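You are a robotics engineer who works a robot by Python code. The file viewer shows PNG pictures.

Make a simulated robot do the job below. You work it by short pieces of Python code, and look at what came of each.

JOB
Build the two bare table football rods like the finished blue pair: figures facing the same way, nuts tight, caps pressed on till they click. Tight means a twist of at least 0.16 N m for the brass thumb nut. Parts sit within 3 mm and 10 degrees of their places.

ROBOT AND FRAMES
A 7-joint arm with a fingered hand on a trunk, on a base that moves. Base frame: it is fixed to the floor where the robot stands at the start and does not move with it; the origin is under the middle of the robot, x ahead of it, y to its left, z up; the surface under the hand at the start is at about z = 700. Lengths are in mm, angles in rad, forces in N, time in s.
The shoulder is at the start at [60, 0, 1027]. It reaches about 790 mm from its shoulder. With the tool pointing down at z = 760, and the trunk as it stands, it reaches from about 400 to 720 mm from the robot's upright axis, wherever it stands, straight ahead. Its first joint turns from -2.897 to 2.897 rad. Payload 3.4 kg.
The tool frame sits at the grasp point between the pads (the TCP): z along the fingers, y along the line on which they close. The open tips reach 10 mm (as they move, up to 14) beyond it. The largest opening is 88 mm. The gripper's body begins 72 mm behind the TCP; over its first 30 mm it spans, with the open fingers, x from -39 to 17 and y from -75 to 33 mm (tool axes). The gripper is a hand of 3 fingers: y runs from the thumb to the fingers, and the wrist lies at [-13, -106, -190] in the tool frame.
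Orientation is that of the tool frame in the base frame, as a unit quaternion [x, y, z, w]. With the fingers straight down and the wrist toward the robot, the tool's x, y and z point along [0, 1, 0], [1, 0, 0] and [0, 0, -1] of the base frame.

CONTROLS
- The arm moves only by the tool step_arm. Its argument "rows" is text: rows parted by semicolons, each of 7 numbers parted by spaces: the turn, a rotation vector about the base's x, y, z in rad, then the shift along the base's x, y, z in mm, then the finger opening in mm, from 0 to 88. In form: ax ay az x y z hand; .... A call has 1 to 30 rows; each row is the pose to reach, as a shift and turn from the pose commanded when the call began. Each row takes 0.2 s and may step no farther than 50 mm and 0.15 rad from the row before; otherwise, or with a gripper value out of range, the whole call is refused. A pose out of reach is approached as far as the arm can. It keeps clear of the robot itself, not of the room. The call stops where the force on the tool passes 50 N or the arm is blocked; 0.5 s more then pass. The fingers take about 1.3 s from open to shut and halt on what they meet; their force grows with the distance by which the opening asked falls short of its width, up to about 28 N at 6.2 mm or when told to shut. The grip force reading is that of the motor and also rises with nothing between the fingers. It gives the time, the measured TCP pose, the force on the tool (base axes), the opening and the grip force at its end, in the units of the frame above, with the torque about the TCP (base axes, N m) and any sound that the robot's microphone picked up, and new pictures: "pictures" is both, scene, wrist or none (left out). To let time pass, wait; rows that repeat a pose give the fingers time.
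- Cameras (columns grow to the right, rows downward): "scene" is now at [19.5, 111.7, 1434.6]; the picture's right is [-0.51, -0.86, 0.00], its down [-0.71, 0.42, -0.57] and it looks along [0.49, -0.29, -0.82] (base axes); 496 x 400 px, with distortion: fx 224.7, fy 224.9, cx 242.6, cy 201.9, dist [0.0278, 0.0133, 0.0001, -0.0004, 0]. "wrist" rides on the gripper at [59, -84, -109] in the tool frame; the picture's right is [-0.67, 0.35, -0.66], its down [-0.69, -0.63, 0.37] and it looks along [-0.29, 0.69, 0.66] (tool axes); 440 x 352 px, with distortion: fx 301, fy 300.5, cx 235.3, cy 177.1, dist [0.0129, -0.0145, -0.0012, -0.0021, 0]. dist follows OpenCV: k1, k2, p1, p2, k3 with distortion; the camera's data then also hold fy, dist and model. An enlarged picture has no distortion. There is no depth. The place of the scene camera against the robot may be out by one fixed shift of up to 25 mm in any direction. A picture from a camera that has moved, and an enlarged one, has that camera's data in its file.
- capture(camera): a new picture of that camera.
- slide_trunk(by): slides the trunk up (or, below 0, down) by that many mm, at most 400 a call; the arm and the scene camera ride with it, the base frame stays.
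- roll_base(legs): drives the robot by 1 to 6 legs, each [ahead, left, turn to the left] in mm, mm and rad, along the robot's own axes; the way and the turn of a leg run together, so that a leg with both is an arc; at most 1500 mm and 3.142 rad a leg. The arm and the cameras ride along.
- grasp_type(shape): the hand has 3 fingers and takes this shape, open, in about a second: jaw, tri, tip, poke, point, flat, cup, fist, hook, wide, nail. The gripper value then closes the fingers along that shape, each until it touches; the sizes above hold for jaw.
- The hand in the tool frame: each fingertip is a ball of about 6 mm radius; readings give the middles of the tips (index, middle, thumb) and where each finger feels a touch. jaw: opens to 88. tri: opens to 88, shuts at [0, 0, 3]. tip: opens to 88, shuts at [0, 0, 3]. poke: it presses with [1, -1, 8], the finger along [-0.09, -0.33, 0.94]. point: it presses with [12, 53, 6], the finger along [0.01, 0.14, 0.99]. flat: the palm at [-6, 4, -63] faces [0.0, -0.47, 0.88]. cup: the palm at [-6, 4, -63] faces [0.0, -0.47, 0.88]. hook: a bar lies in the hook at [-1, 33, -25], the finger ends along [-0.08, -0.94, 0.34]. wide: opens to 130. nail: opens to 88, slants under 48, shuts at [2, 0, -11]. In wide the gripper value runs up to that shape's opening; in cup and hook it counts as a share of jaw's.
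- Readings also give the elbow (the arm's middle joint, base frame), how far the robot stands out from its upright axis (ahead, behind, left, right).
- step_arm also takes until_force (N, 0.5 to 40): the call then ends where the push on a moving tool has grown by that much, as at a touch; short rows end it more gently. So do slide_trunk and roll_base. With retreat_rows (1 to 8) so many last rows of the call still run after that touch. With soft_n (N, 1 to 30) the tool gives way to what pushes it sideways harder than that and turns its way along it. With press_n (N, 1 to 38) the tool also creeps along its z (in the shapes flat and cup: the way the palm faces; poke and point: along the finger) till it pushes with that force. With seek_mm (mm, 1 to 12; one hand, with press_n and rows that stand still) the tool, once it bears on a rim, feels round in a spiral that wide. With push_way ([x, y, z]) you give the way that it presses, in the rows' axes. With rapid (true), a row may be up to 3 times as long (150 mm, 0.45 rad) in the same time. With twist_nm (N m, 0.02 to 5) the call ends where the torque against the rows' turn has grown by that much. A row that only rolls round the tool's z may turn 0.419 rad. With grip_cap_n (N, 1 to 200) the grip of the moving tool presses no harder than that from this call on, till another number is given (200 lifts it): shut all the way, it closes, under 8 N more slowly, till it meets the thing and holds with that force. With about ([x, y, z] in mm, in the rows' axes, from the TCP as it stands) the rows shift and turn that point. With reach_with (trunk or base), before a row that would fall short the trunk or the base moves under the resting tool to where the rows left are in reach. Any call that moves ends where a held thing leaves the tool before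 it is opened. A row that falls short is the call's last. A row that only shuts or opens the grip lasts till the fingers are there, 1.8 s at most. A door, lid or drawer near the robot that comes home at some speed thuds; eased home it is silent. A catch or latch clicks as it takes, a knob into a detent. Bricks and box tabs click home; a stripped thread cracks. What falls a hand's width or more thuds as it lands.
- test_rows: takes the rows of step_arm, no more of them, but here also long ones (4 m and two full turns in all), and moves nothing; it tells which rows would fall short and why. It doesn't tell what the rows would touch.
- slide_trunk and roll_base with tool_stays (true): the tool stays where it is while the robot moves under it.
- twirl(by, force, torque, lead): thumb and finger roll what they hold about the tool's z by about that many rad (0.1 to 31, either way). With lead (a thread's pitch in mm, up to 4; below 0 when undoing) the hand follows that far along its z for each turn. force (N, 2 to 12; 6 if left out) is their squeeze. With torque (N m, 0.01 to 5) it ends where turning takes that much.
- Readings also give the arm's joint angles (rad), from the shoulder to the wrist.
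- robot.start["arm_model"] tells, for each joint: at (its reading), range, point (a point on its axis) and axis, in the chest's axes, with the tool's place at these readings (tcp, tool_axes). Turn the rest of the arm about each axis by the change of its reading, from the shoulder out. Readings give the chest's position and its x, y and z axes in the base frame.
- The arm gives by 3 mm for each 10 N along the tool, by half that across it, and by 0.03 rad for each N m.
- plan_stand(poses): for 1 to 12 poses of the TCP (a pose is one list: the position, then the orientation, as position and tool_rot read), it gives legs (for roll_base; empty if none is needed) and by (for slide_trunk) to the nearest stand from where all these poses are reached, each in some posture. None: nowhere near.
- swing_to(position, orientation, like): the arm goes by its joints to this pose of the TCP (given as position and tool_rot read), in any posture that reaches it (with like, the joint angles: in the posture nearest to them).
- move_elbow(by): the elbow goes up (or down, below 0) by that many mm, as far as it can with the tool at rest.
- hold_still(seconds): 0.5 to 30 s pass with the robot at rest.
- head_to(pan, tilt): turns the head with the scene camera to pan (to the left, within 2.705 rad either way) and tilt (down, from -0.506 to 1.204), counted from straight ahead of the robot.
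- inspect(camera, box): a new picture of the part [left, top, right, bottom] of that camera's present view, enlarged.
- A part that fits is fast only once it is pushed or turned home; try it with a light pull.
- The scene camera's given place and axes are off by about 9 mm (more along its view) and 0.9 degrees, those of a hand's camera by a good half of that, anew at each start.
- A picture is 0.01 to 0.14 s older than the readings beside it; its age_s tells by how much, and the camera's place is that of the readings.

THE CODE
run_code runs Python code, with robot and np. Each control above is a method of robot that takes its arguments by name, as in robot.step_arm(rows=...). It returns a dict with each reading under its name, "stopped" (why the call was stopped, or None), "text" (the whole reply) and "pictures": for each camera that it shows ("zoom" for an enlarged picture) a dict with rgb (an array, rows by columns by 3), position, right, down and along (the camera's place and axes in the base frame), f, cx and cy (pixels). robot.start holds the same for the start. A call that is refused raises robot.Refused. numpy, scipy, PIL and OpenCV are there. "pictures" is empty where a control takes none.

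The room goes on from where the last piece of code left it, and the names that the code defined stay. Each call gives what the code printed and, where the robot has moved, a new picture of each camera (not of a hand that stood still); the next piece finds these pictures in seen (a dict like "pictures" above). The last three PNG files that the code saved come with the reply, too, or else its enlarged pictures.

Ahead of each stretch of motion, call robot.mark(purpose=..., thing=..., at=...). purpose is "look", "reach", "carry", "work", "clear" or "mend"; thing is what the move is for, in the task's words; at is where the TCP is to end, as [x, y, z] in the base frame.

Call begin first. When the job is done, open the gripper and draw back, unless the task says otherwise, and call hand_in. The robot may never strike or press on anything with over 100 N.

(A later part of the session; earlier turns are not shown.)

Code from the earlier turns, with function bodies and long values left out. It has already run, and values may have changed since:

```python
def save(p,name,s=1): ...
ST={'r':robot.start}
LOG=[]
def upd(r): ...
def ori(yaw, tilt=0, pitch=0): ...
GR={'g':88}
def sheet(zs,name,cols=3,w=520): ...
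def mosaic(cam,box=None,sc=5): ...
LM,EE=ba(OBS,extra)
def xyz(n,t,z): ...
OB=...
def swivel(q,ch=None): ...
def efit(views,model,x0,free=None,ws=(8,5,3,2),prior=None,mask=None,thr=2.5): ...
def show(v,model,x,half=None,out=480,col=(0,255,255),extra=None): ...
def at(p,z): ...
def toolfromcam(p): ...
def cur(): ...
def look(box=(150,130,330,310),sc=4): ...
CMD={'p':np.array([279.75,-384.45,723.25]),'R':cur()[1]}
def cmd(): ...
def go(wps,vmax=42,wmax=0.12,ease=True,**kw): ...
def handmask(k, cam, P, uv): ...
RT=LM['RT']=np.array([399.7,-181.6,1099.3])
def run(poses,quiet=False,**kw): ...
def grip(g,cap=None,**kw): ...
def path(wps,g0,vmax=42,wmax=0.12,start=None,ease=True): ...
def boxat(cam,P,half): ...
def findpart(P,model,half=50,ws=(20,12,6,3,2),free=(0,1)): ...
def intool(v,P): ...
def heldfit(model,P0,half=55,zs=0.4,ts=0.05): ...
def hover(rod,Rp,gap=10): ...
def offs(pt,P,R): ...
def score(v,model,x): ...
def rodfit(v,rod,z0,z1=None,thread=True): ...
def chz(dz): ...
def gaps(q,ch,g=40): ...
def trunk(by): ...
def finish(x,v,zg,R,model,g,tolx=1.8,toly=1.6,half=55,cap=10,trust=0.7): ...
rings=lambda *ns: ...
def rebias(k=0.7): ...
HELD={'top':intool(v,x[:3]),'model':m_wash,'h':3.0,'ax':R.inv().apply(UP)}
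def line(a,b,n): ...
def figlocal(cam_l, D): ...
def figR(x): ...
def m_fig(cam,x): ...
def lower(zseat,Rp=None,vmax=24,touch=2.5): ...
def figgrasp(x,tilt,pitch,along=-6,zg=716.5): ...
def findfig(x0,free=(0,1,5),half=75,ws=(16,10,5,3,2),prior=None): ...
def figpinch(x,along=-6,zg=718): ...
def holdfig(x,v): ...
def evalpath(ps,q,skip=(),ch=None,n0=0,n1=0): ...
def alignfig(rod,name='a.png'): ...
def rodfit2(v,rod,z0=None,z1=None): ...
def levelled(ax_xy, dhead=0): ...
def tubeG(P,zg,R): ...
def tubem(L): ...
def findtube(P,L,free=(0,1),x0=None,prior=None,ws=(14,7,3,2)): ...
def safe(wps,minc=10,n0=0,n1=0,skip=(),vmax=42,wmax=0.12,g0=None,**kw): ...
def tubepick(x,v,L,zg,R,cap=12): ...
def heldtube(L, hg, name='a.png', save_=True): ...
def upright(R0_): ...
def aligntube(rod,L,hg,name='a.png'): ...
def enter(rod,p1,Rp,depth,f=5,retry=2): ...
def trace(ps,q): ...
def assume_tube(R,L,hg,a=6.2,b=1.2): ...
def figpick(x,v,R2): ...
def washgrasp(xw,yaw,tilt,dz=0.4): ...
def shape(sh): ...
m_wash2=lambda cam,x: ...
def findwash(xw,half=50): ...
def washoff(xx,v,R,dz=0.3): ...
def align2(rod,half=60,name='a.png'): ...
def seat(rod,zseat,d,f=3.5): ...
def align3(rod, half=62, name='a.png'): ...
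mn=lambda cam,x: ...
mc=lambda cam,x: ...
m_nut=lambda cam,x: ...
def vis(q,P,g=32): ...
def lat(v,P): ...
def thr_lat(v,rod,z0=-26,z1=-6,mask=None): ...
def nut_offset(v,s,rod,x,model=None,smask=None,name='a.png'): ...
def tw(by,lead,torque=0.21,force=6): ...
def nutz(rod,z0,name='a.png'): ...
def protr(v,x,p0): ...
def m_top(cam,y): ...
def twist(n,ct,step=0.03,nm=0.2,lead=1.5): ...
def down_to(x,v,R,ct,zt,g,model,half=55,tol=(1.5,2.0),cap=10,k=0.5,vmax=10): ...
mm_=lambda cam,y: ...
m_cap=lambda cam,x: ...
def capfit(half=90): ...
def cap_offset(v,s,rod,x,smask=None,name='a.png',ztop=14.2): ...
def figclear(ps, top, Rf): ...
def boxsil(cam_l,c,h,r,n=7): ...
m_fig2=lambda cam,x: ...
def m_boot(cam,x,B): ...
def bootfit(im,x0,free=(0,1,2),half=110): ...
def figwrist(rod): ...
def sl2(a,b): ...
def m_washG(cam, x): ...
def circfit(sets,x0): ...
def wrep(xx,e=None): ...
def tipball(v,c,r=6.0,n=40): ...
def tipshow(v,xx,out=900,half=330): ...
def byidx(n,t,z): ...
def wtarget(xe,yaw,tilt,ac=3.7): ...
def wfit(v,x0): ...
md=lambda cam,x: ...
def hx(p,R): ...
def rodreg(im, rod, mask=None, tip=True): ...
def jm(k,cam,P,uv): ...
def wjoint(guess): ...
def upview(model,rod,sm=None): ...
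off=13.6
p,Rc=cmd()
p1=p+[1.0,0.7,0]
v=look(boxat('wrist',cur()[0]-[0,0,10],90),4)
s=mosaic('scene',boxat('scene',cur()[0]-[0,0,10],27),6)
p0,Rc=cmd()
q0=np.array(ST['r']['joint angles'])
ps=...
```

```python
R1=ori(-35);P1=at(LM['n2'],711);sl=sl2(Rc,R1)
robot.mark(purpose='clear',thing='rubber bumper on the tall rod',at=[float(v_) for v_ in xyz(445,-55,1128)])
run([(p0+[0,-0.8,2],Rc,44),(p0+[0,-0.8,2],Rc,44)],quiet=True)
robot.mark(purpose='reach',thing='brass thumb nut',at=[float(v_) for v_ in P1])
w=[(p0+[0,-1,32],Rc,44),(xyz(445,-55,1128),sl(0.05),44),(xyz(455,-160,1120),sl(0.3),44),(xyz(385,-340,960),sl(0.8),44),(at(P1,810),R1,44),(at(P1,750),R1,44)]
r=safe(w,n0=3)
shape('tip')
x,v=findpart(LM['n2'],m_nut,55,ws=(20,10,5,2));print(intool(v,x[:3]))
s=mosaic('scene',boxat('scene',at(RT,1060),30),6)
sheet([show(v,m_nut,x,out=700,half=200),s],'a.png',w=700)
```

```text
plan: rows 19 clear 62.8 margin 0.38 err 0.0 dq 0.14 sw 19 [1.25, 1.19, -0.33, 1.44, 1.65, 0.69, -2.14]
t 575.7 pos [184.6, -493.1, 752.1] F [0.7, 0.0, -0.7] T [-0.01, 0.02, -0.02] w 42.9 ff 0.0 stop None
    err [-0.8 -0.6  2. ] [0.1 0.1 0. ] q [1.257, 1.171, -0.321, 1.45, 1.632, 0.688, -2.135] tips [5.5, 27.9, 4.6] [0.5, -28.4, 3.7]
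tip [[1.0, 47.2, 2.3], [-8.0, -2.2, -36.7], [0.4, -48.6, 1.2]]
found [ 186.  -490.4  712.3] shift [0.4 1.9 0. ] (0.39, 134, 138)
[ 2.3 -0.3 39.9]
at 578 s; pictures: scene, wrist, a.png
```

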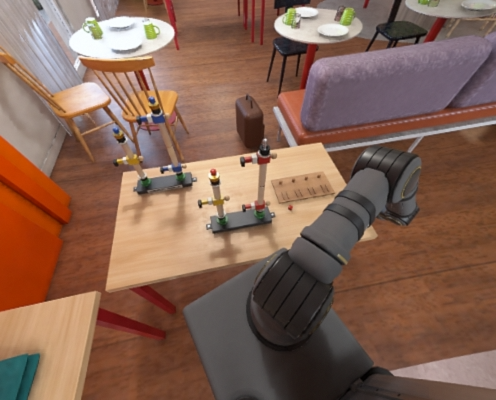

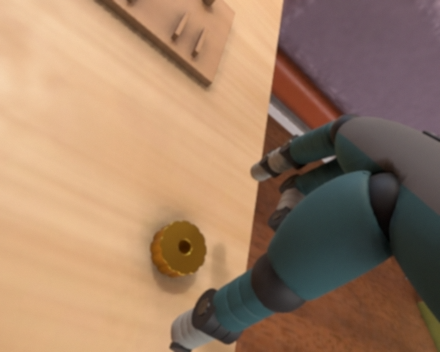

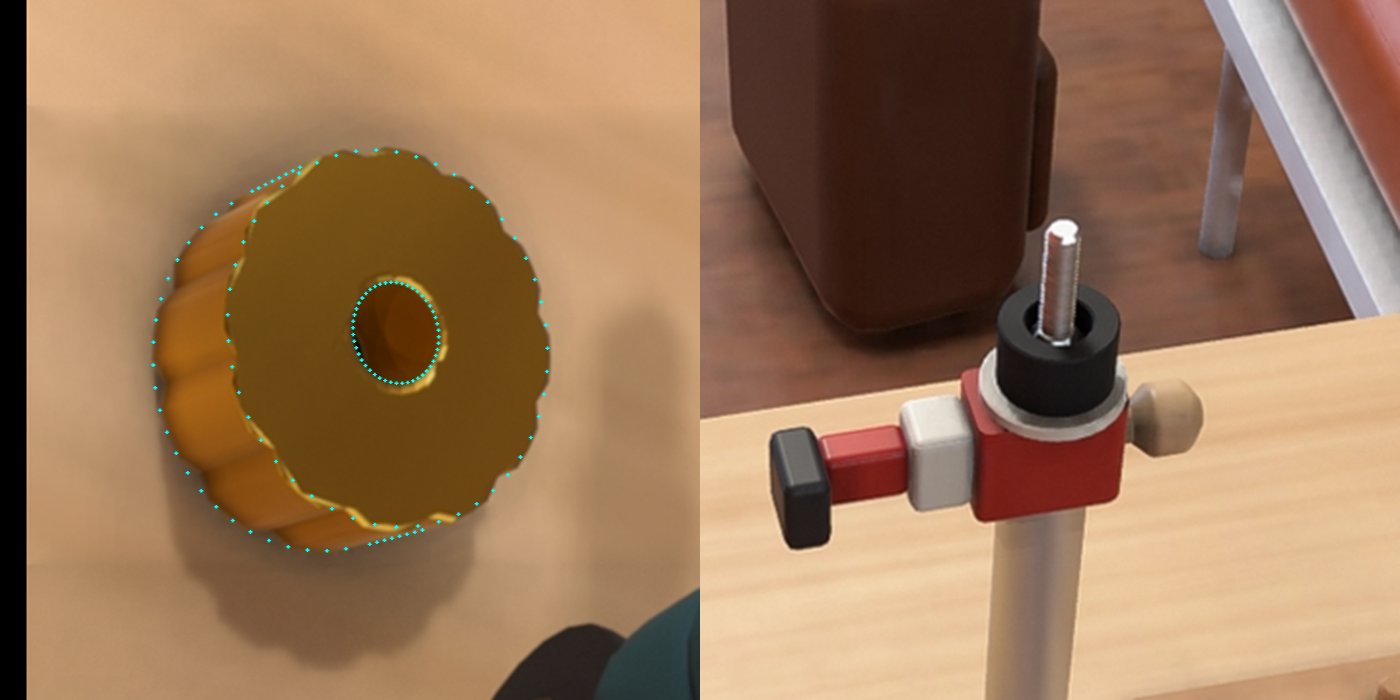

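```python
CN=np.array([0,-0.8,0])
pw,Rw=toolfromcam(v);p,Rc=cmd();e=cur()[0]-p;T=p+(x[:3]-Rw.apply(CN)-pw)+0.5*e;T[2]=710.0
r=go([(at(T,732),R1,54),(T,R1,44)],vmax=8)
x,v=findpart(x[:3],m_nut,55,ws=(12,6,3,2));c=intool(v,x[:3]);print(c);dd=c[:2]-CN[:2]
if np.abs(dd).max()<4:
    dz=np.clip(c[2]+1.6,0,3) if c[2]>-0.3 else 0
    if abs(dd[0])>1.3 or abs(dd[1])>2.5 or dz>0: run([(cmd()[0]+R1.apply([dd[0],dd[1],dz])*0.85,R1,44)])
    r=grip(0,cap=8);print(r['fingertips'])
    xh,vh=heldfit(m_nut,x[:3],ts=0.02);save(show(vh,m_nut,xh,out=600,half=230),'a.png')
```

```text
t 582.3 pos [186.0, -492.5, 712.0] F [-0.5, -0.2, 0.2] T [0.0, -0.01, 0.0] w 43.1 ff 0.1 stop None
    err [-0.6 -1.4  1.9] [ 0.1  0.1 -0. ] q [1.285, 1.3, -0.286, 1.349, 1.681, 0.663, -2.185] tips [0.2, 25.8, 3.1] [0.4, -29.4, 3.0]
found [ 185.9 -490.8  712.3] shift [-0.1 -0.4  0. ] (0.42, 111, 138)
[ 0.7 -1.2 -0.4]
t 584.0 pos [185.7, -492.6, 711.7] F [0.0, -1.4, 0.2] T [-0.01, 0.03, 0.02] w 26.7 ff 7.8 stop None
    ['mean force: [0.05, 0.05, 0.23]', 'touch: [[-0.5, 15.4, 2.4], -, [0.1, -15.1, 3.9]]']
    err [-0.9 -1.5  1.6] [ 0.1  0.1 -0. ] q [1.285, 1.302, -0.286, 1.349, 1.681, 0.663, -2.185] tips [0.1, 18.4, 2.3] [-0.3, -19.0, 1.4]
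[[0.1, 18.4, 2.3], [-8.2, -3.6, -45.5], [-0.3, -19.0, 1.4]]
held [ 187.5 -491.9  712.3] tilt [1.1 0.1] (0.37, 100, 144) tool [ 0.9  0.8 -0.8]
at 584 s; pictures: scene, wrist, a.png
```

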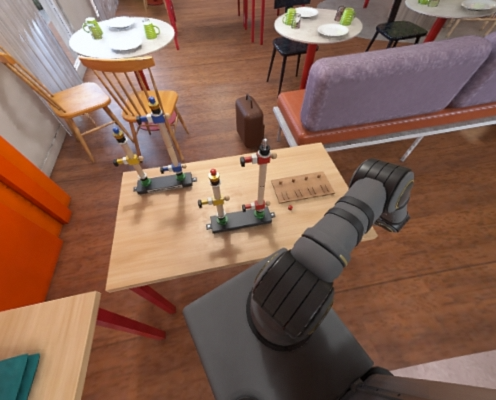

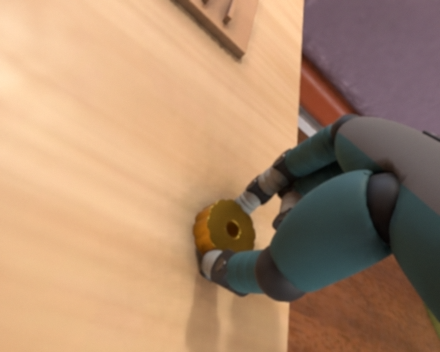

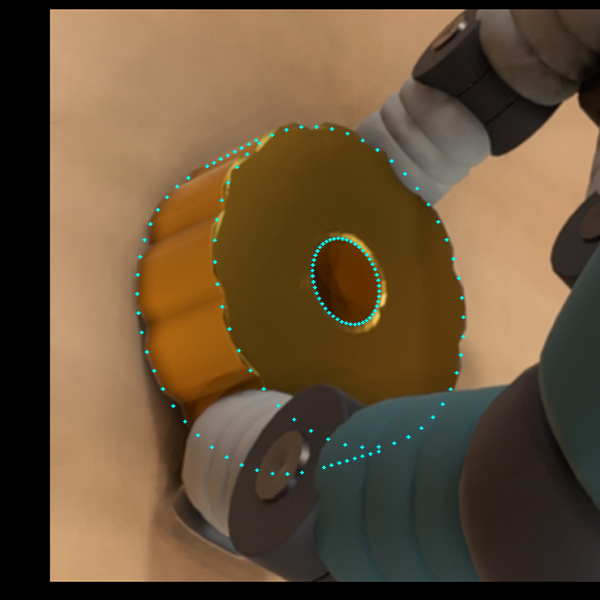

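```python
HELD.clear();HELD.update(top=np.array([0.8,0.2,-1.1]),ax=np.array([0,0,-1.]),h=12.0,model=m_nut)
P1=cmd()[0];R2=ori(0);P2=hover(RT,R2,15);s2=sl2(R1,R2)
robot.mark(purpose='carry',thing='brass thumb nut onto the tall rod',at=[float(v_) for v_ in at(RT,1089.5)])
w=[(P1+[0,0,50],R1,0),(xyz(385,-330,980),s2(0.25),0),(xyz(445,-150,1130),s2(0.7),0),(P2+xyz(5,-35,14),s2(0.92),0),(P2,R2,0)]
r=safe(w,n0=2,n1=3,g0=32)
x,v,s=upview(m_nut,RT)
sheet([show(v,m_nut,x,out=780,half=400,extra=np.array([RT])),show(s,m_nut,x,out=780,half=170,extra=np.array([RT]))],'a.png',w=780)
```

```text
plan: rows 19 clear 48.5 margin 0.56 err 0.0 dq 0.12 sw -3 [0.34, -0.15, -0.33, 2.01, 0.47, 0.81, -0.92]
t 588.7 pos [398.5, -183.5, 1127.9] F [-1.1, 0.7, -0.5] T [0.0, -0.03, 0.02] w 26.3 ff 8.4 stop None
    ['touch: [[-0.7, 15.3, 2.2], -, [1.2, -15.0, 2.5]]']
    err [-1.2 -1.3  2.3] [-0.3  0.3 -0. ] q [0.374, -0.148, -0.295, 1.997, 0.469, 0.82, -0.922] tips [0.1, 18.4, 2.3] [0.1, -19.3, 3.0]
part [ 398.8 -182.7 1128.2] [2.3 1.9] (0.51, 98, 146) tool [ 1.2  0.7 -1.1]
at 589 s; pictures: scene, wrist, a.png
```

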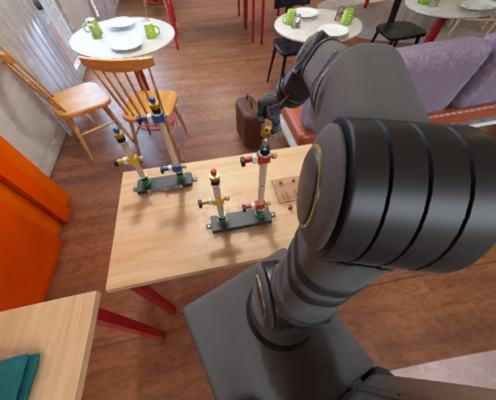

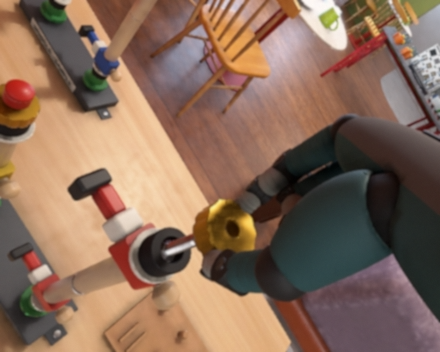

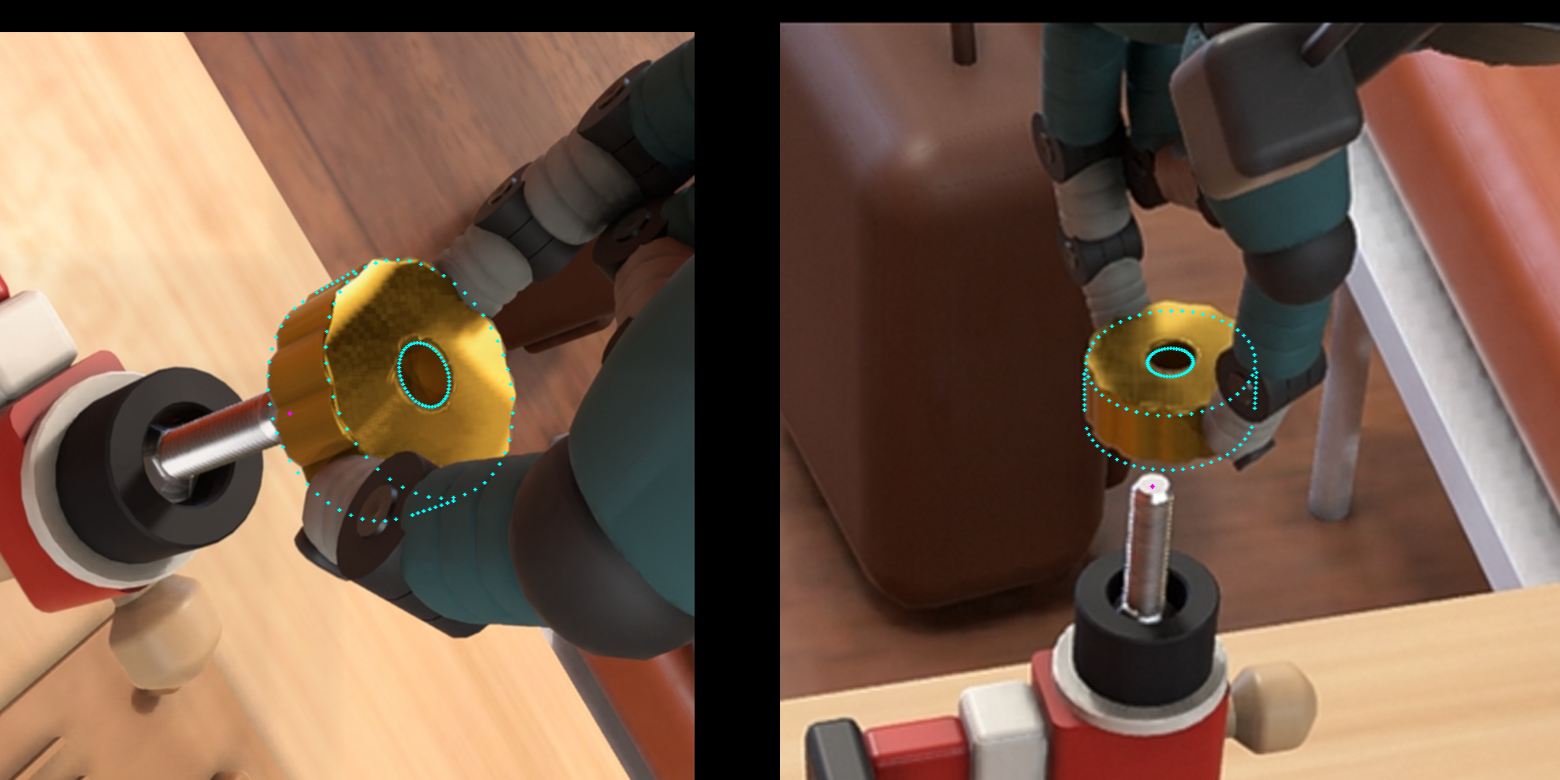

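```python
HELD['top']=np.array([1.0,0.5,-1.1]);off=10.9
p,Rc=cmd();e=cur()[0]-p;p1=p+[0.7,0.9,0];ez=0.7*e[2]
ps=[(p1+[0,0,-4],Rc,0),(p1+[0,0,-9],Rc,0)]+[(at(p1,RT[2]+off+k-ez),Rc,0) for k in (3.5,1.5,-0.5,-2.5,-4.5,-7,-10,-13,-16,-18,-20,-21.5,-23,-24.5)]
r=run(ps,until_force=3.5);print('bottom below tip',RT[2]-(cur()[0][2]-off))
x,v,s=upview(m_nut,RT)
sheet([show(v,m_nut,x,out=780,half=330,extra=np.array([RT])),show(s,m_nut,x,out=780,half=130,extra=np.array([RT]))],'a.png',w=780)
```

```text
t 592.6 pos [399.0, -183.2, 1090.2] F [-0.2, 3.5, 1.5] T [0.03, 0.01, -0.03] w 25.2 ff 7.7 stop stopped in row 16: the force on the tool changed by as much as was asked; the commanded pose now lies on the row's line, as far along as the tool got
    ['touch: [[1.0, 15.0, 3.1], -, [1.4, -16.0, 3.4]]']
    err [-0.5 -1.3  0. ] [-0.3  0.2 -0.1] q [0.361, -0.106, -0.316, 2.084, 0.553, 0.714, -1.026] tips [1.2, 18.1, 2.9] [1.1, -20.1, 3.5]
bottom below tip 20.39248735240062
part [ 400.7 -180.2 1090.5] [ 0.8 -0.1] (0.36, 93, 146) tool [ 2.1  0.4 -1.1]
at 593 s; pictures: scene, wrist, a.png
```

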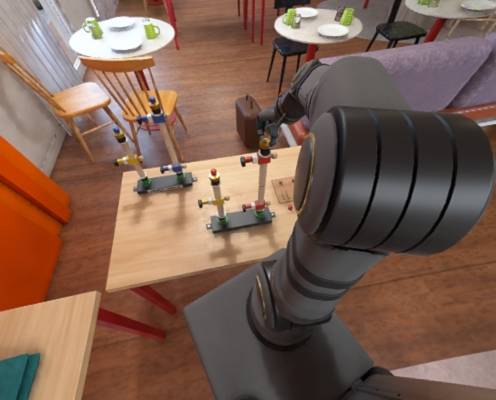

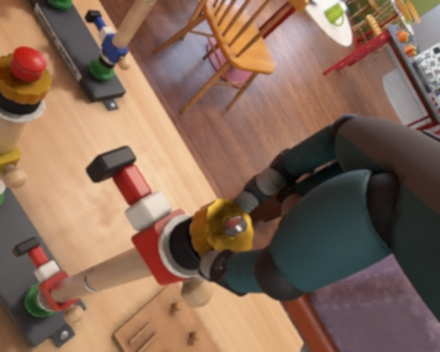

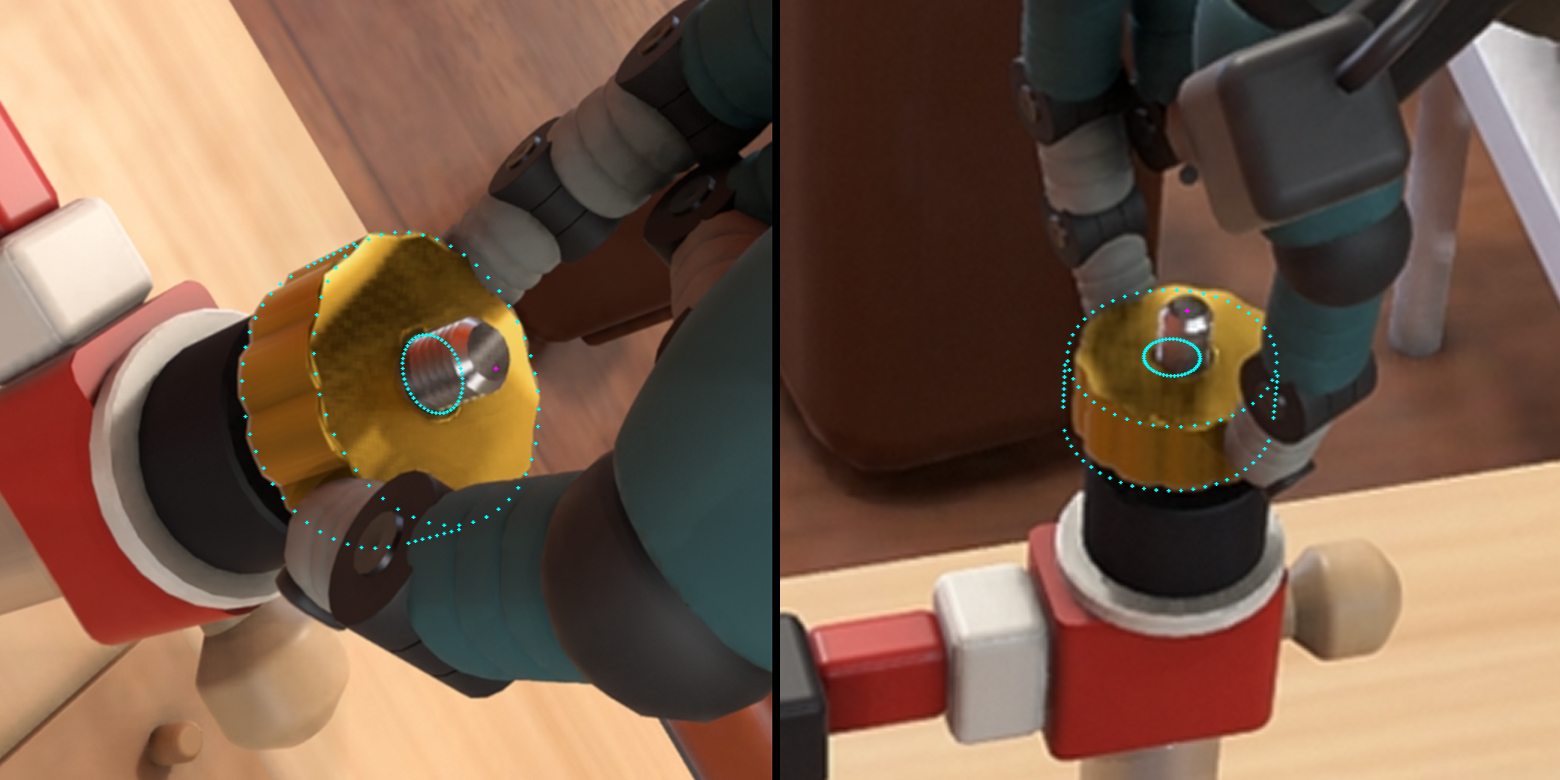

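```python
p,Rc=cmd()
r=run([(p+[0,1.2,-0.6],Rc,0),(p+[0,1.9,-1.4],Rc,0)])
robot.mark(purpose='work',thing='brass thumb nut on the tall rod',at=[399.3,-181.5,1084.0])
def tw(by,lead,force=6,**kw):
    r=upd(robot.twirl(by=by,force=force,lead=lead,**kw));LOG.append(r);print(r['text']);CMD['p'],CMD['R']=cur();GR['g']=r['width'];return r
def nutp(rod,z0,p0):
    v=look(boxat('wrist',cur()[0],90),4);s=mosaic('scene',boxat('scene',cur()[0],27),6)
    best=[]
    for dx in (-1.5,0,1.5):
        for dy in (-1.5,0,1.5):
            x0=np.array([rod[0]+dx,rod[1]+dy,z0]);m1=lambda cam,x:m_nut(cam,np.r_[x[:3],0,0])
            x,e=efit([v],m1,x0,ws=(10,5,2),mask=handmask,prior=lambda x:(x-x0)/1.0);best.append((score(v,m1,x),x))
    best.sort(key=lambda o:-o[0]);x=best[0][1];print('tool',intool(v,x));y,im=protr(v,x,p0);sheet([im,s],'a.png',w=700);return y
y0=nutp(RT,1091,8.5)
if abs(r['force'][1])<3: r=tw(18,1.6);y1=nutp(RT,1086.5,13)
```

```text
t 593.3 pos [400.8, -182.8, 1089.4] F [1.0, -0.2, 3.7] T [-0.01, 0.01, -0.02] w 25.2 ff 8.1 stop None
    ['touch: [[1.2, 14.5, 2.3], -, [0.7, -14.6, 3.1]]']
    err [ 0.6 -2.7  0.7] [-0.4  0.2 -0. ] q [0.36, -0.11, -0.312, 2.089, 0.552, 0.709, -1.023] tips [1.2, 18.1, 2.9] [-0.2, -20.1, 2.6]
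tool [ 1.4  0.5 -1.8]
[ 401.1 -180.3 1090.7    8.7] (0.44, 138, 190) tip z 1099.3
t: 650.7
position: [400.4, -182.4, 1083.0]
tool_rot: [0.707, 0.707, -0.004, 0.0]
force: [-0.5, 0.3, 0.1]
wrist_torque: [0.0, -0.01, 0.0]
width: 25.3
finger_force: 0.0
shape: tip
fingertips: [[5.6, 22.6, 5.3], [-8.5, -1.9, -42.9], [-5.2, -23.2, 4.0]]
joint angles: [0.358, -0.103, -0.314, 2.101, 0.564, 0.695, -1.038]
elbow: [61.5, -13.9, 1372.4]
trunk travel left (down, up): [-584.0, 6.0]
robot x, y, heading: [0.3, -2.5, -0.004]
stands out: [441.0, 245.0, 237.0, 247.0]
chest position: [-1.7, 0.3, 1110.4]
chest axes: [[1.0, 0.0, 0.0006], [0.0, 1.0, -0.0003], [-0.0006, 0.0003, 1.0]]
head pan, tilt: [-0.536, 0.97]
fingers rolled: 18.029
strokes: 29
tool [ 1.  -0.3 -3.7]
[ 398.9 -180.8 1085.6   13.6] (0.45, 141, 190) tip z 1099.2
at 651 s; pictures: scene, wrist, a.png
```

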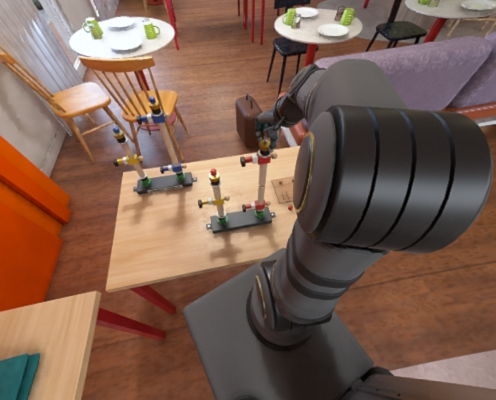

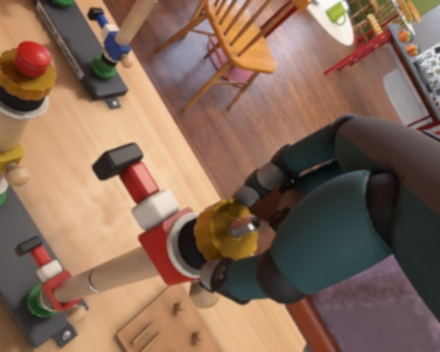

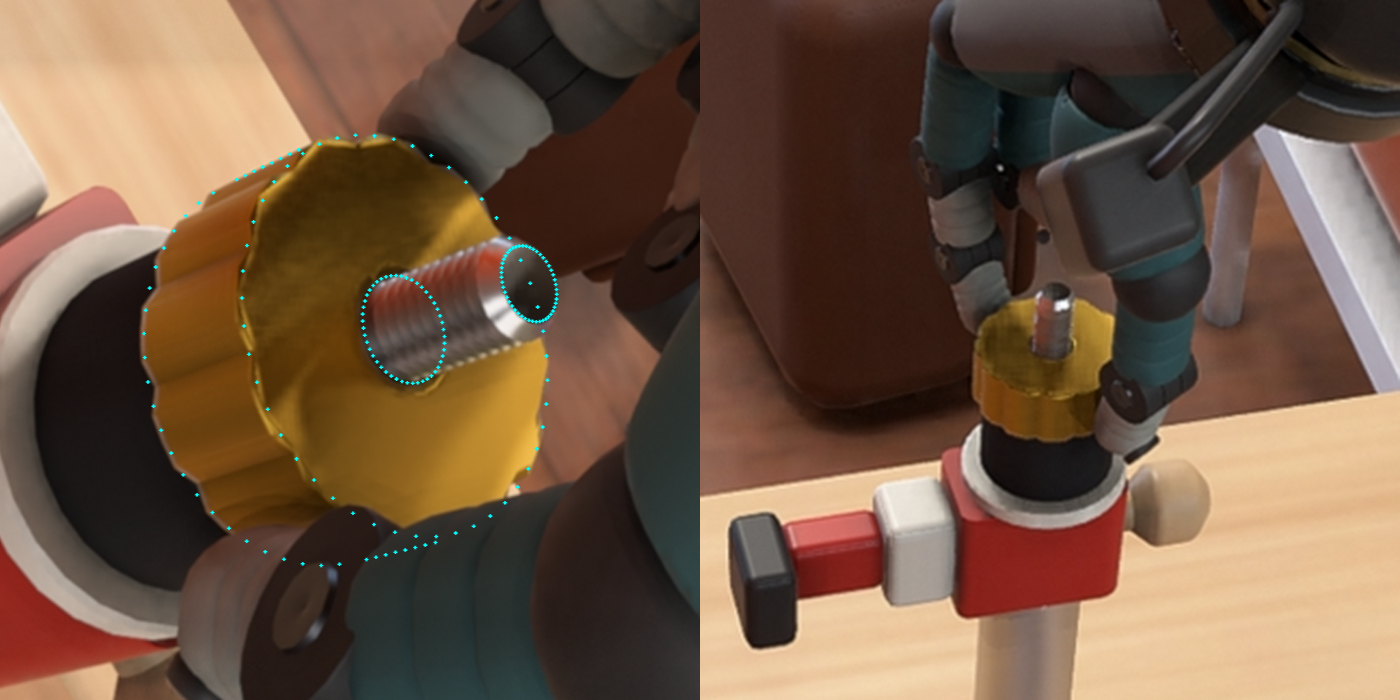

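```python
r=tw(5.5,1.2);y2=nutp(RT,1085,14.2)
```

```text
t: 708.7
position: [385.2, -193.4, 1080.8]
tool_rot: [-0.246, 0.969, -0.002, -0.008]
force: [-1.4, -1.9, 0.1]
mean force: [-5.59, -2.08, 0.66]
wrist_torque: [-0.01, 0.02, 0.0]
width: 0.2
finger_force: 20.0
shape: tip
fingertips: [[0.9, 3.9, 3.0], [-7.5, -2.5, -45.0], [2.1, -2.2, 2.7]]
joint angles: [0.52, 0.571, -0.148, 1.248, 0.326, 1.929, -2.712]
elbow: [203.1, -87.9, 1310.1]
trunk travel left (down, up): [-584.0, 6.0]
robot x, y, heading: [0.3, -2.5, -0.004]
stands out: [507.0, 245.0, 237.0, 337.0]
chest position: [-1.4, -0.2, 1110.3]
chest axes: [[1.0, 0.0, 0.0004], [0.0, 1.0, 0.0002], [-0.0004, -0.0002, 1.0]]
head pan, tilt: [-0.536, 0.97]
fingers rolled: 4.712
strokes: 7
stopped: the grip shut on nothing
tool [-16.    0.7  -5.5]
[ 398.2 -181.3 1085.7   14.2] (0.0, 3, 190) tip z 1099.9
at 709 s; pictures: scene, wrist, a.png
```

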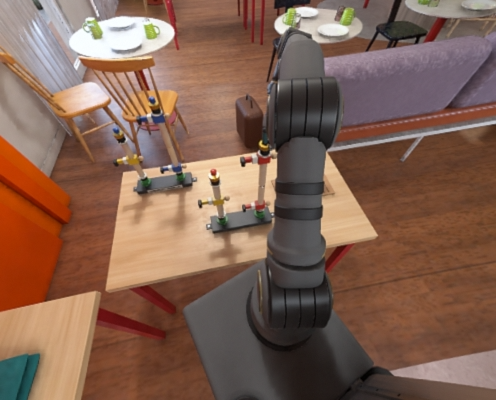

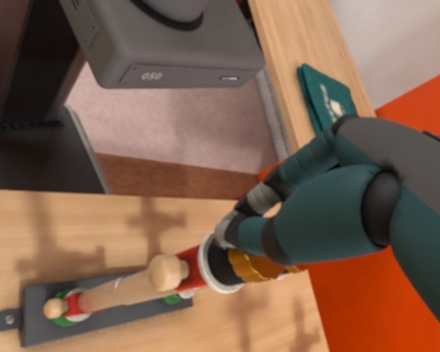

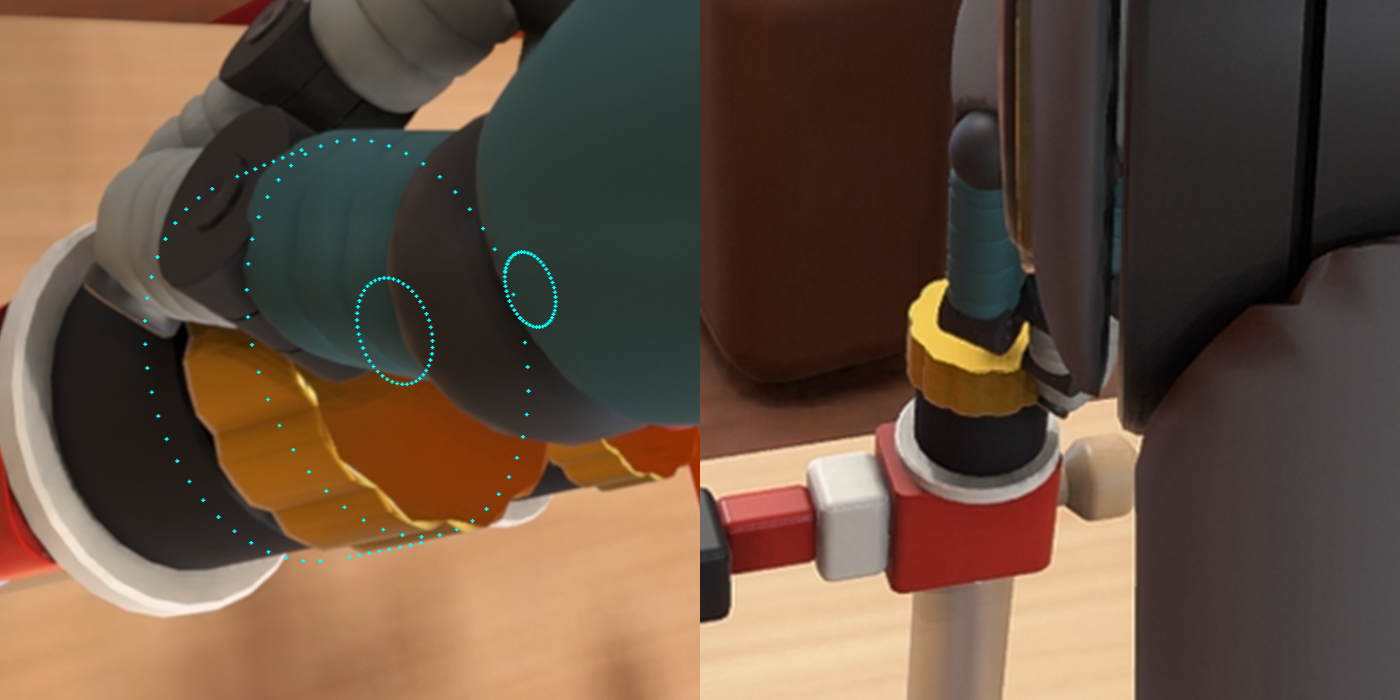

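```python
p0,Rc=cmd();q0=np.array(ST['r']['joint angles']);xo=Rc.apply([1,0,0]);print(np.degrees((Rc*ori(0).inv()).as_rotvec()))
OB['nutT']=(at(RT,1075),at(RT,1080),16)
R2=ori(70)
w=[(p0+xo*4+[0,0,6],Rc,14),(p0+xo*2+[0,0,30],sl2(Rc,R2)(0.25),30),(at(RT,1135),R2,44)]
GR['g']=6;ps=path(w,6,vmax=20);q1,c_,mm,me,dq=evalpath(ps,q0,n0=3);print(len(ps),c_,mm,me,dq,q1.round(2),swivel(q1))
ps2=[(at(RT,1083),ori(70-k),32) for k in np.arange(0,131,5)];q2,c_,mm,me,dq=evalpath(ps2,q1,skip=('RT','nutT','bumpT','washT'));print('turn',c_,mm,me,dq,q2.round(2),swivel(q2))
robot.mark(purpose='mend',thing='brass thumb nut on the tall rod',at=[float(v_) for v_ in at(RT,1135)])
r=run(ps)
```

```text
[  0.5   0.9 118.5]
11 13.0 0.05987299402735413 0.014961596913241695 0.09401287040974671 [ 0.5  0.3 -0.3  1.4  0.7  1.7 -2. ] 5.196620038823364
turn 23.0 0.3639463451109384 0.006909079393437586 0.20049074951337414 [ 0.8 -0.2  0.5  2.1 -0.5  0.7  1. ] 4.5025008530859685
t 711.3 pos [399.8, -182.3, 1134.8] F [-0.2, -0.2, -0.8] T [-0.04, 0.0, -0.02] w 42.6 ff 0.2 stop None
    err [ 0.3 -0.2 -0.1] [0.2 0.2 0.2] q [0.546, 0.332, -0.241, 1.424, 0.658, 1.688, -2.032] tips [-0.1, 28.0, 2.7] [0.5, -28.1, 2.3]
at 711 s; pictures: scene, wrist
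```

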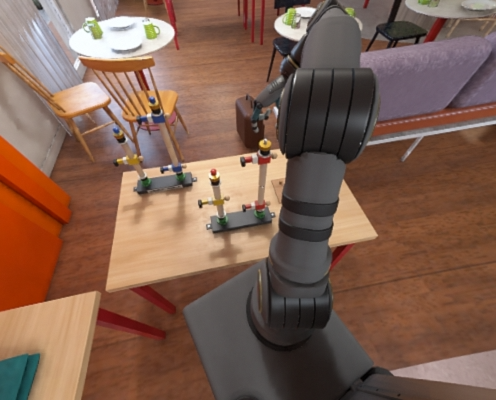

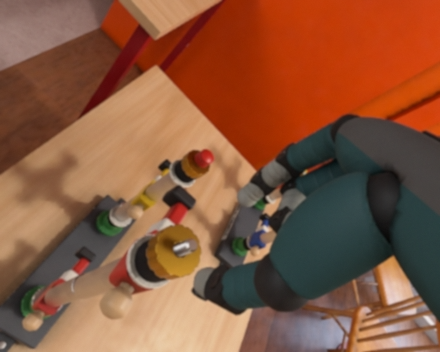

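```python
shape('jaw')
s=mosaic('scene',boxat('scene',at(RT,1075),30),6)
y,e=efit([s],m_top,[*RT[:2],1085,1054.5,1099.3],ws=(8,4,2),prior=lambda y:(y[:2]-RT[:2])/0.1);print(y,e,'nut-washer',y[2]-y[3],'tip-nut',y[4]-y[2]);i1=show(s,m_top,y,half=120,out=600)
x,v=findpart(at(RT,1085.5),m_nut,55,ws=(14,8,4,2));print(intool(v,x[:3]));yy,i2=protr(v,x,14.2)
CT=np.array([-1.0,-0.8,0]);Pg=at(RT-R2.apply(CT),1082.5)
robot.mark(purpose='reach',thing='brass thumb nut on the tall rod',at=[float(v_) for v_ in Pg])
r=go([(at(Pg,1110),R2,58),(at(Pg,1093),R2,46)],vmax=12)
x,v=findpart(at(RT,1085.5),m_nut,60,ws=(14,8,4,2));print(intool(v,x[:3]),ST['r']['fingertips'])
s=mosaic('scene',boxat('scene',at(RT,1085),27),6);p,Rc=cur()
sheet([i1,i2,show(v,m_nut,x,out=600,half=260),show(s,m_nut,np.array([*at(RT,1085),0,0]),out=600,half=110,extra=np.vstack([tipball(s,p+Rc.apply(t)) for t in ST['r']['fingertips']]))],'a.png',cols=2,w=600)
```

```text
jaw [[4.4, 48.0, 2.9], [-9.4, 44.9, 4.3], [-0.4, -50.6, 1.3]]
[ 399.7 -181.6 1085.9 1054.3 1100. ] (0.34, 178, 191) nut-washer 31.567196029774323 tip-nut 14.159456719372656
found [ 400.7 -179.6 1085.5] shift [1. 2. 0.] (0.49, 124, 138)
[ 0.   1.9 49.5]
[ 399.8 -180.2 1087.1   13.7] (0.57, 176, 190) tip z 1100.9
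t 714.2 pos [400.5, -181.0, 1093.3] F [-0.4, 0.6, -0.5] T [0.03, -0.01, 0.01] w 46.0 ff 0.0 stop None
    err [0.7 0.4 0.3] [0.1 0.2 0.2] q [0.543, 0.349, -0.234, 1.538, 0.658, 1.58, -2.101] tips [5.9, 28.1, 3.1] [0.5, -30.0, 2.6]
found [ 399.8 -178.8 1085.5] shift [0.1 2.8 0. ] (0.59, 107, 138)
[-0.7  0.7  7.9] [[5.9, 28.1, 3.1], [-7.7, 28.6, 3.4], [0.5, -30.0, 2.6]]
at 714 s; pictures: scene, wrist, a.png
```

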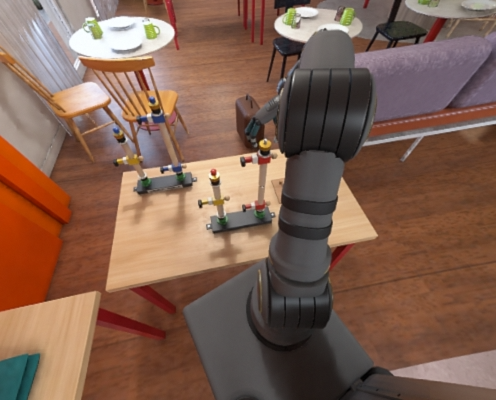

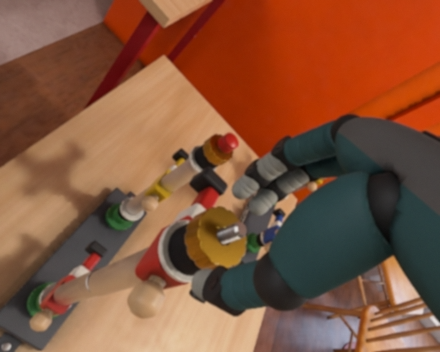

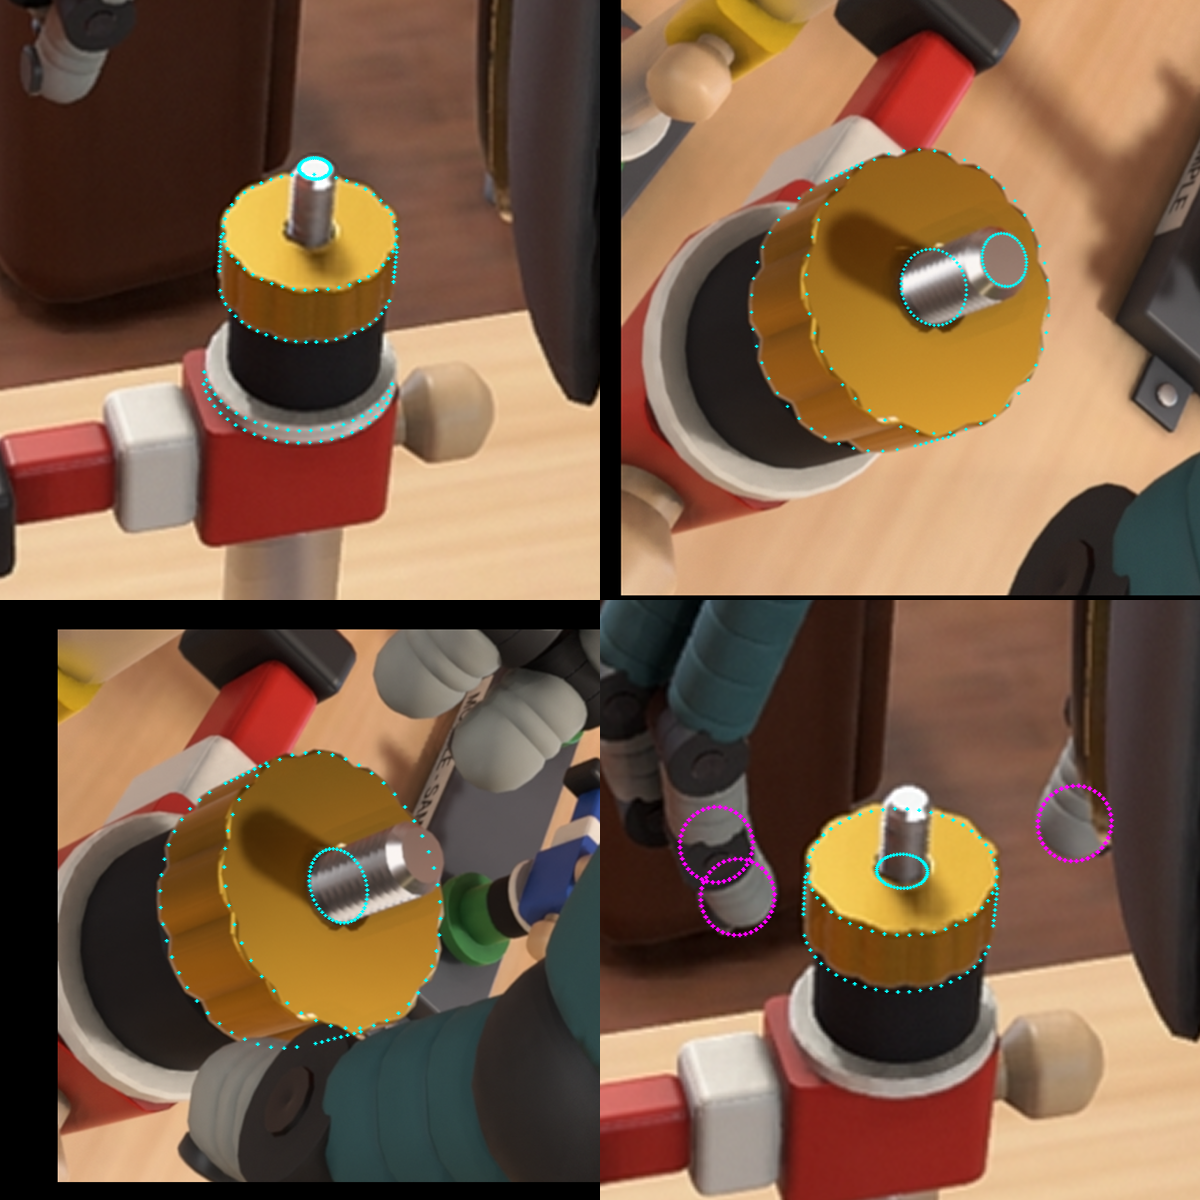

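```python
Pg2=Pg+R2.apply([-0.1,1.0,0])
r=go([(at(Pg2,1082.3),R2,46)],vmax=4.5,ease=False)
x,v=findpart(at(RT,1085.8),m_nut,60,ws=(14,8,4,2));ct=intool(v,x[:3]);print(ct)
if abs(ct[0]+0.7)<1.6 and abs(ct[1]+0.7)<2.5:
    robot.mark(purpose='work',thing='brass thumb nut on the tall rod',at=[float(v_) for v_ in Pg])
    r=grip(0,cap=16);print(r['text'])
v_before=look(boxat('wrist',cur()[0],70),4);save(v_before,'a.png')
```

```text
t 715.4 pos [400.3, -178.5, 1083.2] F [0.1, 0.0, -0.1] T [0.0, -0.02, -0.02] w 46.0 ff 0.2 stop None
    err [ 0.4  1.  -0.1] [0.1 0.2 0.2] q [0.543, 0.356, -0.232, 1.564, 0.658, 1.552, -2.119] tips [5.9, 28.1, 3.1] [0.5, -30.0, 2.6]
found [ 399.  -180.7 1085.8] shift [-0.7  0.9  0. ] (0.64, 98, 138)
[-0.4 -2.1 -4.6]
t 717.5 pos [400.1, -180.0, 1082.5] F [0.2, -0.7, 0.4] T [0.03, 0.04, 0.05] w 23.1 ff 13.5 stop None
    ['mean force: [-0.07, 0.01, -0.13]', 'touch: [[3.8, 13.8, 3.9], [-8.4, 12.3, 3.6], [0.2, -15.9, 2.8]]']
    err [-0.3  0.1  0.1] [0.1 0.2 0.2] q [0.543, 0.358, -0.232, 1.56, 0.658, 1.553, -2.119] tips [4.9, 18.1, 4.3] [-0.6, -20.2, 3.3]
t: 717.5
position: [400.1, -180.0, 1082.5]
tool_rot: [0.172, 0.985, 0.001, -0.002]
force: [0.2, -0.7, 0.4]
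mean force: [-0.07, 0.01, -0.13]
wrist_torque: [0.03, 0.04, 0.05]
width: 23.1
finger_force: 13.5
shape: jaw
fingertips: [[4.9, 18.1, 4.3], [-10.8, 15.9, 2.8], [-0.6, -20.2, 3.3]]
touch: [[3.8, 13.8, 3.9], [-8.4, 12.3, 3.6], [0.2, -15.9, 2.8]]
joint angles: [0.543, 0.358, -0.232, 1.56, 0.658, 1.553, -2.119]
elbow: [161.1, -73.1, 1345.0]
joints allow a turn about the tool's z of: [4.538, -1.396]
trunk travel left (down, up): [-584.0, 6.0]
robot x, y, heading: [0.3, -2.5, -0.004]
stands out: [441.0, 245.0, 237.0, 344.0]
chest position: [-1.4, -0.0, 1110.4]
chest axes: [[1.0, 0.0, 0.0004], [0.0, 1.0, 0.0], [-0.0004, 0.0, 1.0]]
head pan, tilt: [-0.536, 0.97]
at 717 s; pictures: scene, wrist, a.png
```

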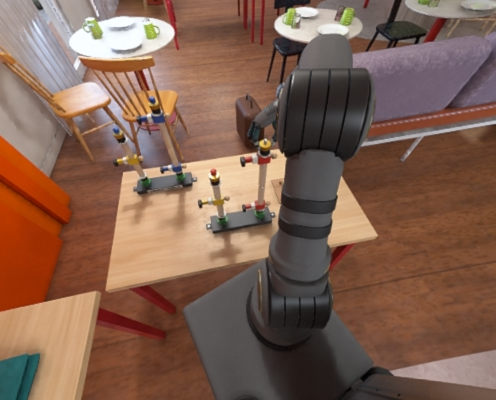

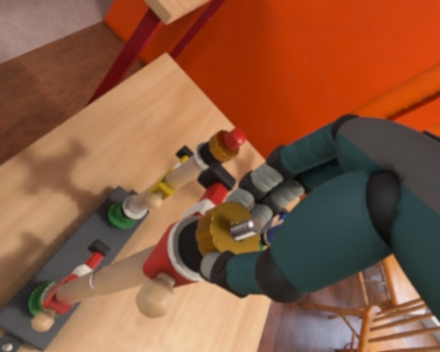

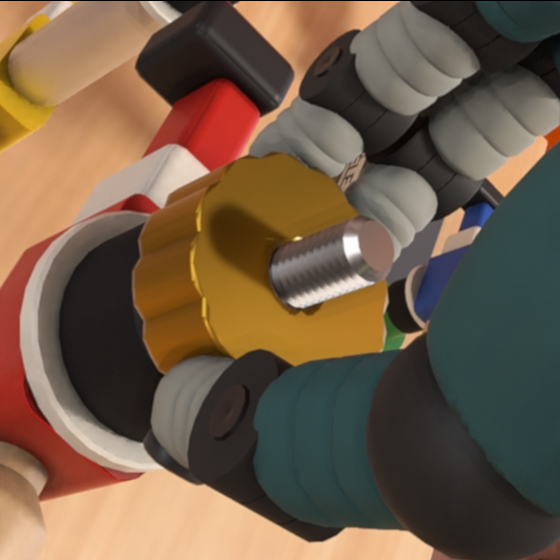

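```python
r=twist(30,np.array([-0.7,-0.9,0]),step=0.035,nm=0.22)
v=look(boxat('wrist',cur()[0],70),4);sheet([v_before,v],'a.png',w=600)
```

```text
t 721.2 pos [401.8, -180.6, 1082.2] F [1.5, -2.8, 0.9] T [-0.02, -0.03, 0.27] w 21.8 ff 15.8 stop stopped in row 10: the torque grew by the amount asked; the commanded pose is now the measured one
    ['touch: [[5.2, 14.5, 2.8], [-6.8, 13.5, 3.7], [-0.1, -17.9, 3.0]]']
    err [0. 0. 0.] [0. 0. 0.] q [0.529, 0.246, -0.264, 1.71, 0.719, 1.365, -1.929] tips [5.7, 18.3, 3.6] [-1.5, -20.0, 1.9]
t: 721.2
position: [401.8, -180.6, 1082.2]
tool_rot: [0.317, 0.948, 0.0, 0.0]
force: [1.5, -2.8, 0.9]
wrist_torque: [-0.02, -0.03, 0.27]
width: 21.8
finger_force: 15.8
shape: jaw
fingertips: [[5.7, 18.3, 3.6], [-10.1, 14.8, 3.0], [-1.5, -20.0, 1.9]]
touch: [[5.2, 14.5, 2.8], [-6.8, 13.5, 3.7], [-0.1, -17.9, 3.0]]
joint angles: [0.529, 0.246, -0.264, 1.71, 0.719, 1.365, -1.929]
elbow: [139.2, -56.7, 1352.4]
joints allow a turn about the tool's z of: [4.189, -1.745]
trunk travel left (down, up): [-583.0, 7.0]
robot x, y, heading: [0.3, -2.5, -0.004]
stands out: [444.0, 245.0, 237.0, 331.0]
chest position: [0.7, 1.4, 1110.4]
chest axes: [[1.0, 0.0, 0.0002], [0.0, 1.0, 0.0003], [-0.0002, -0.0003, 1.0]]
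head pan, tilt: [-0.536, 0.97]
stopped in row 10: the torque grew by the amount asked; the commanded pose is now the measured one
turned [ -0.  -0. -17.]
at 721 s; pictures: scene, wrist, a.png
```

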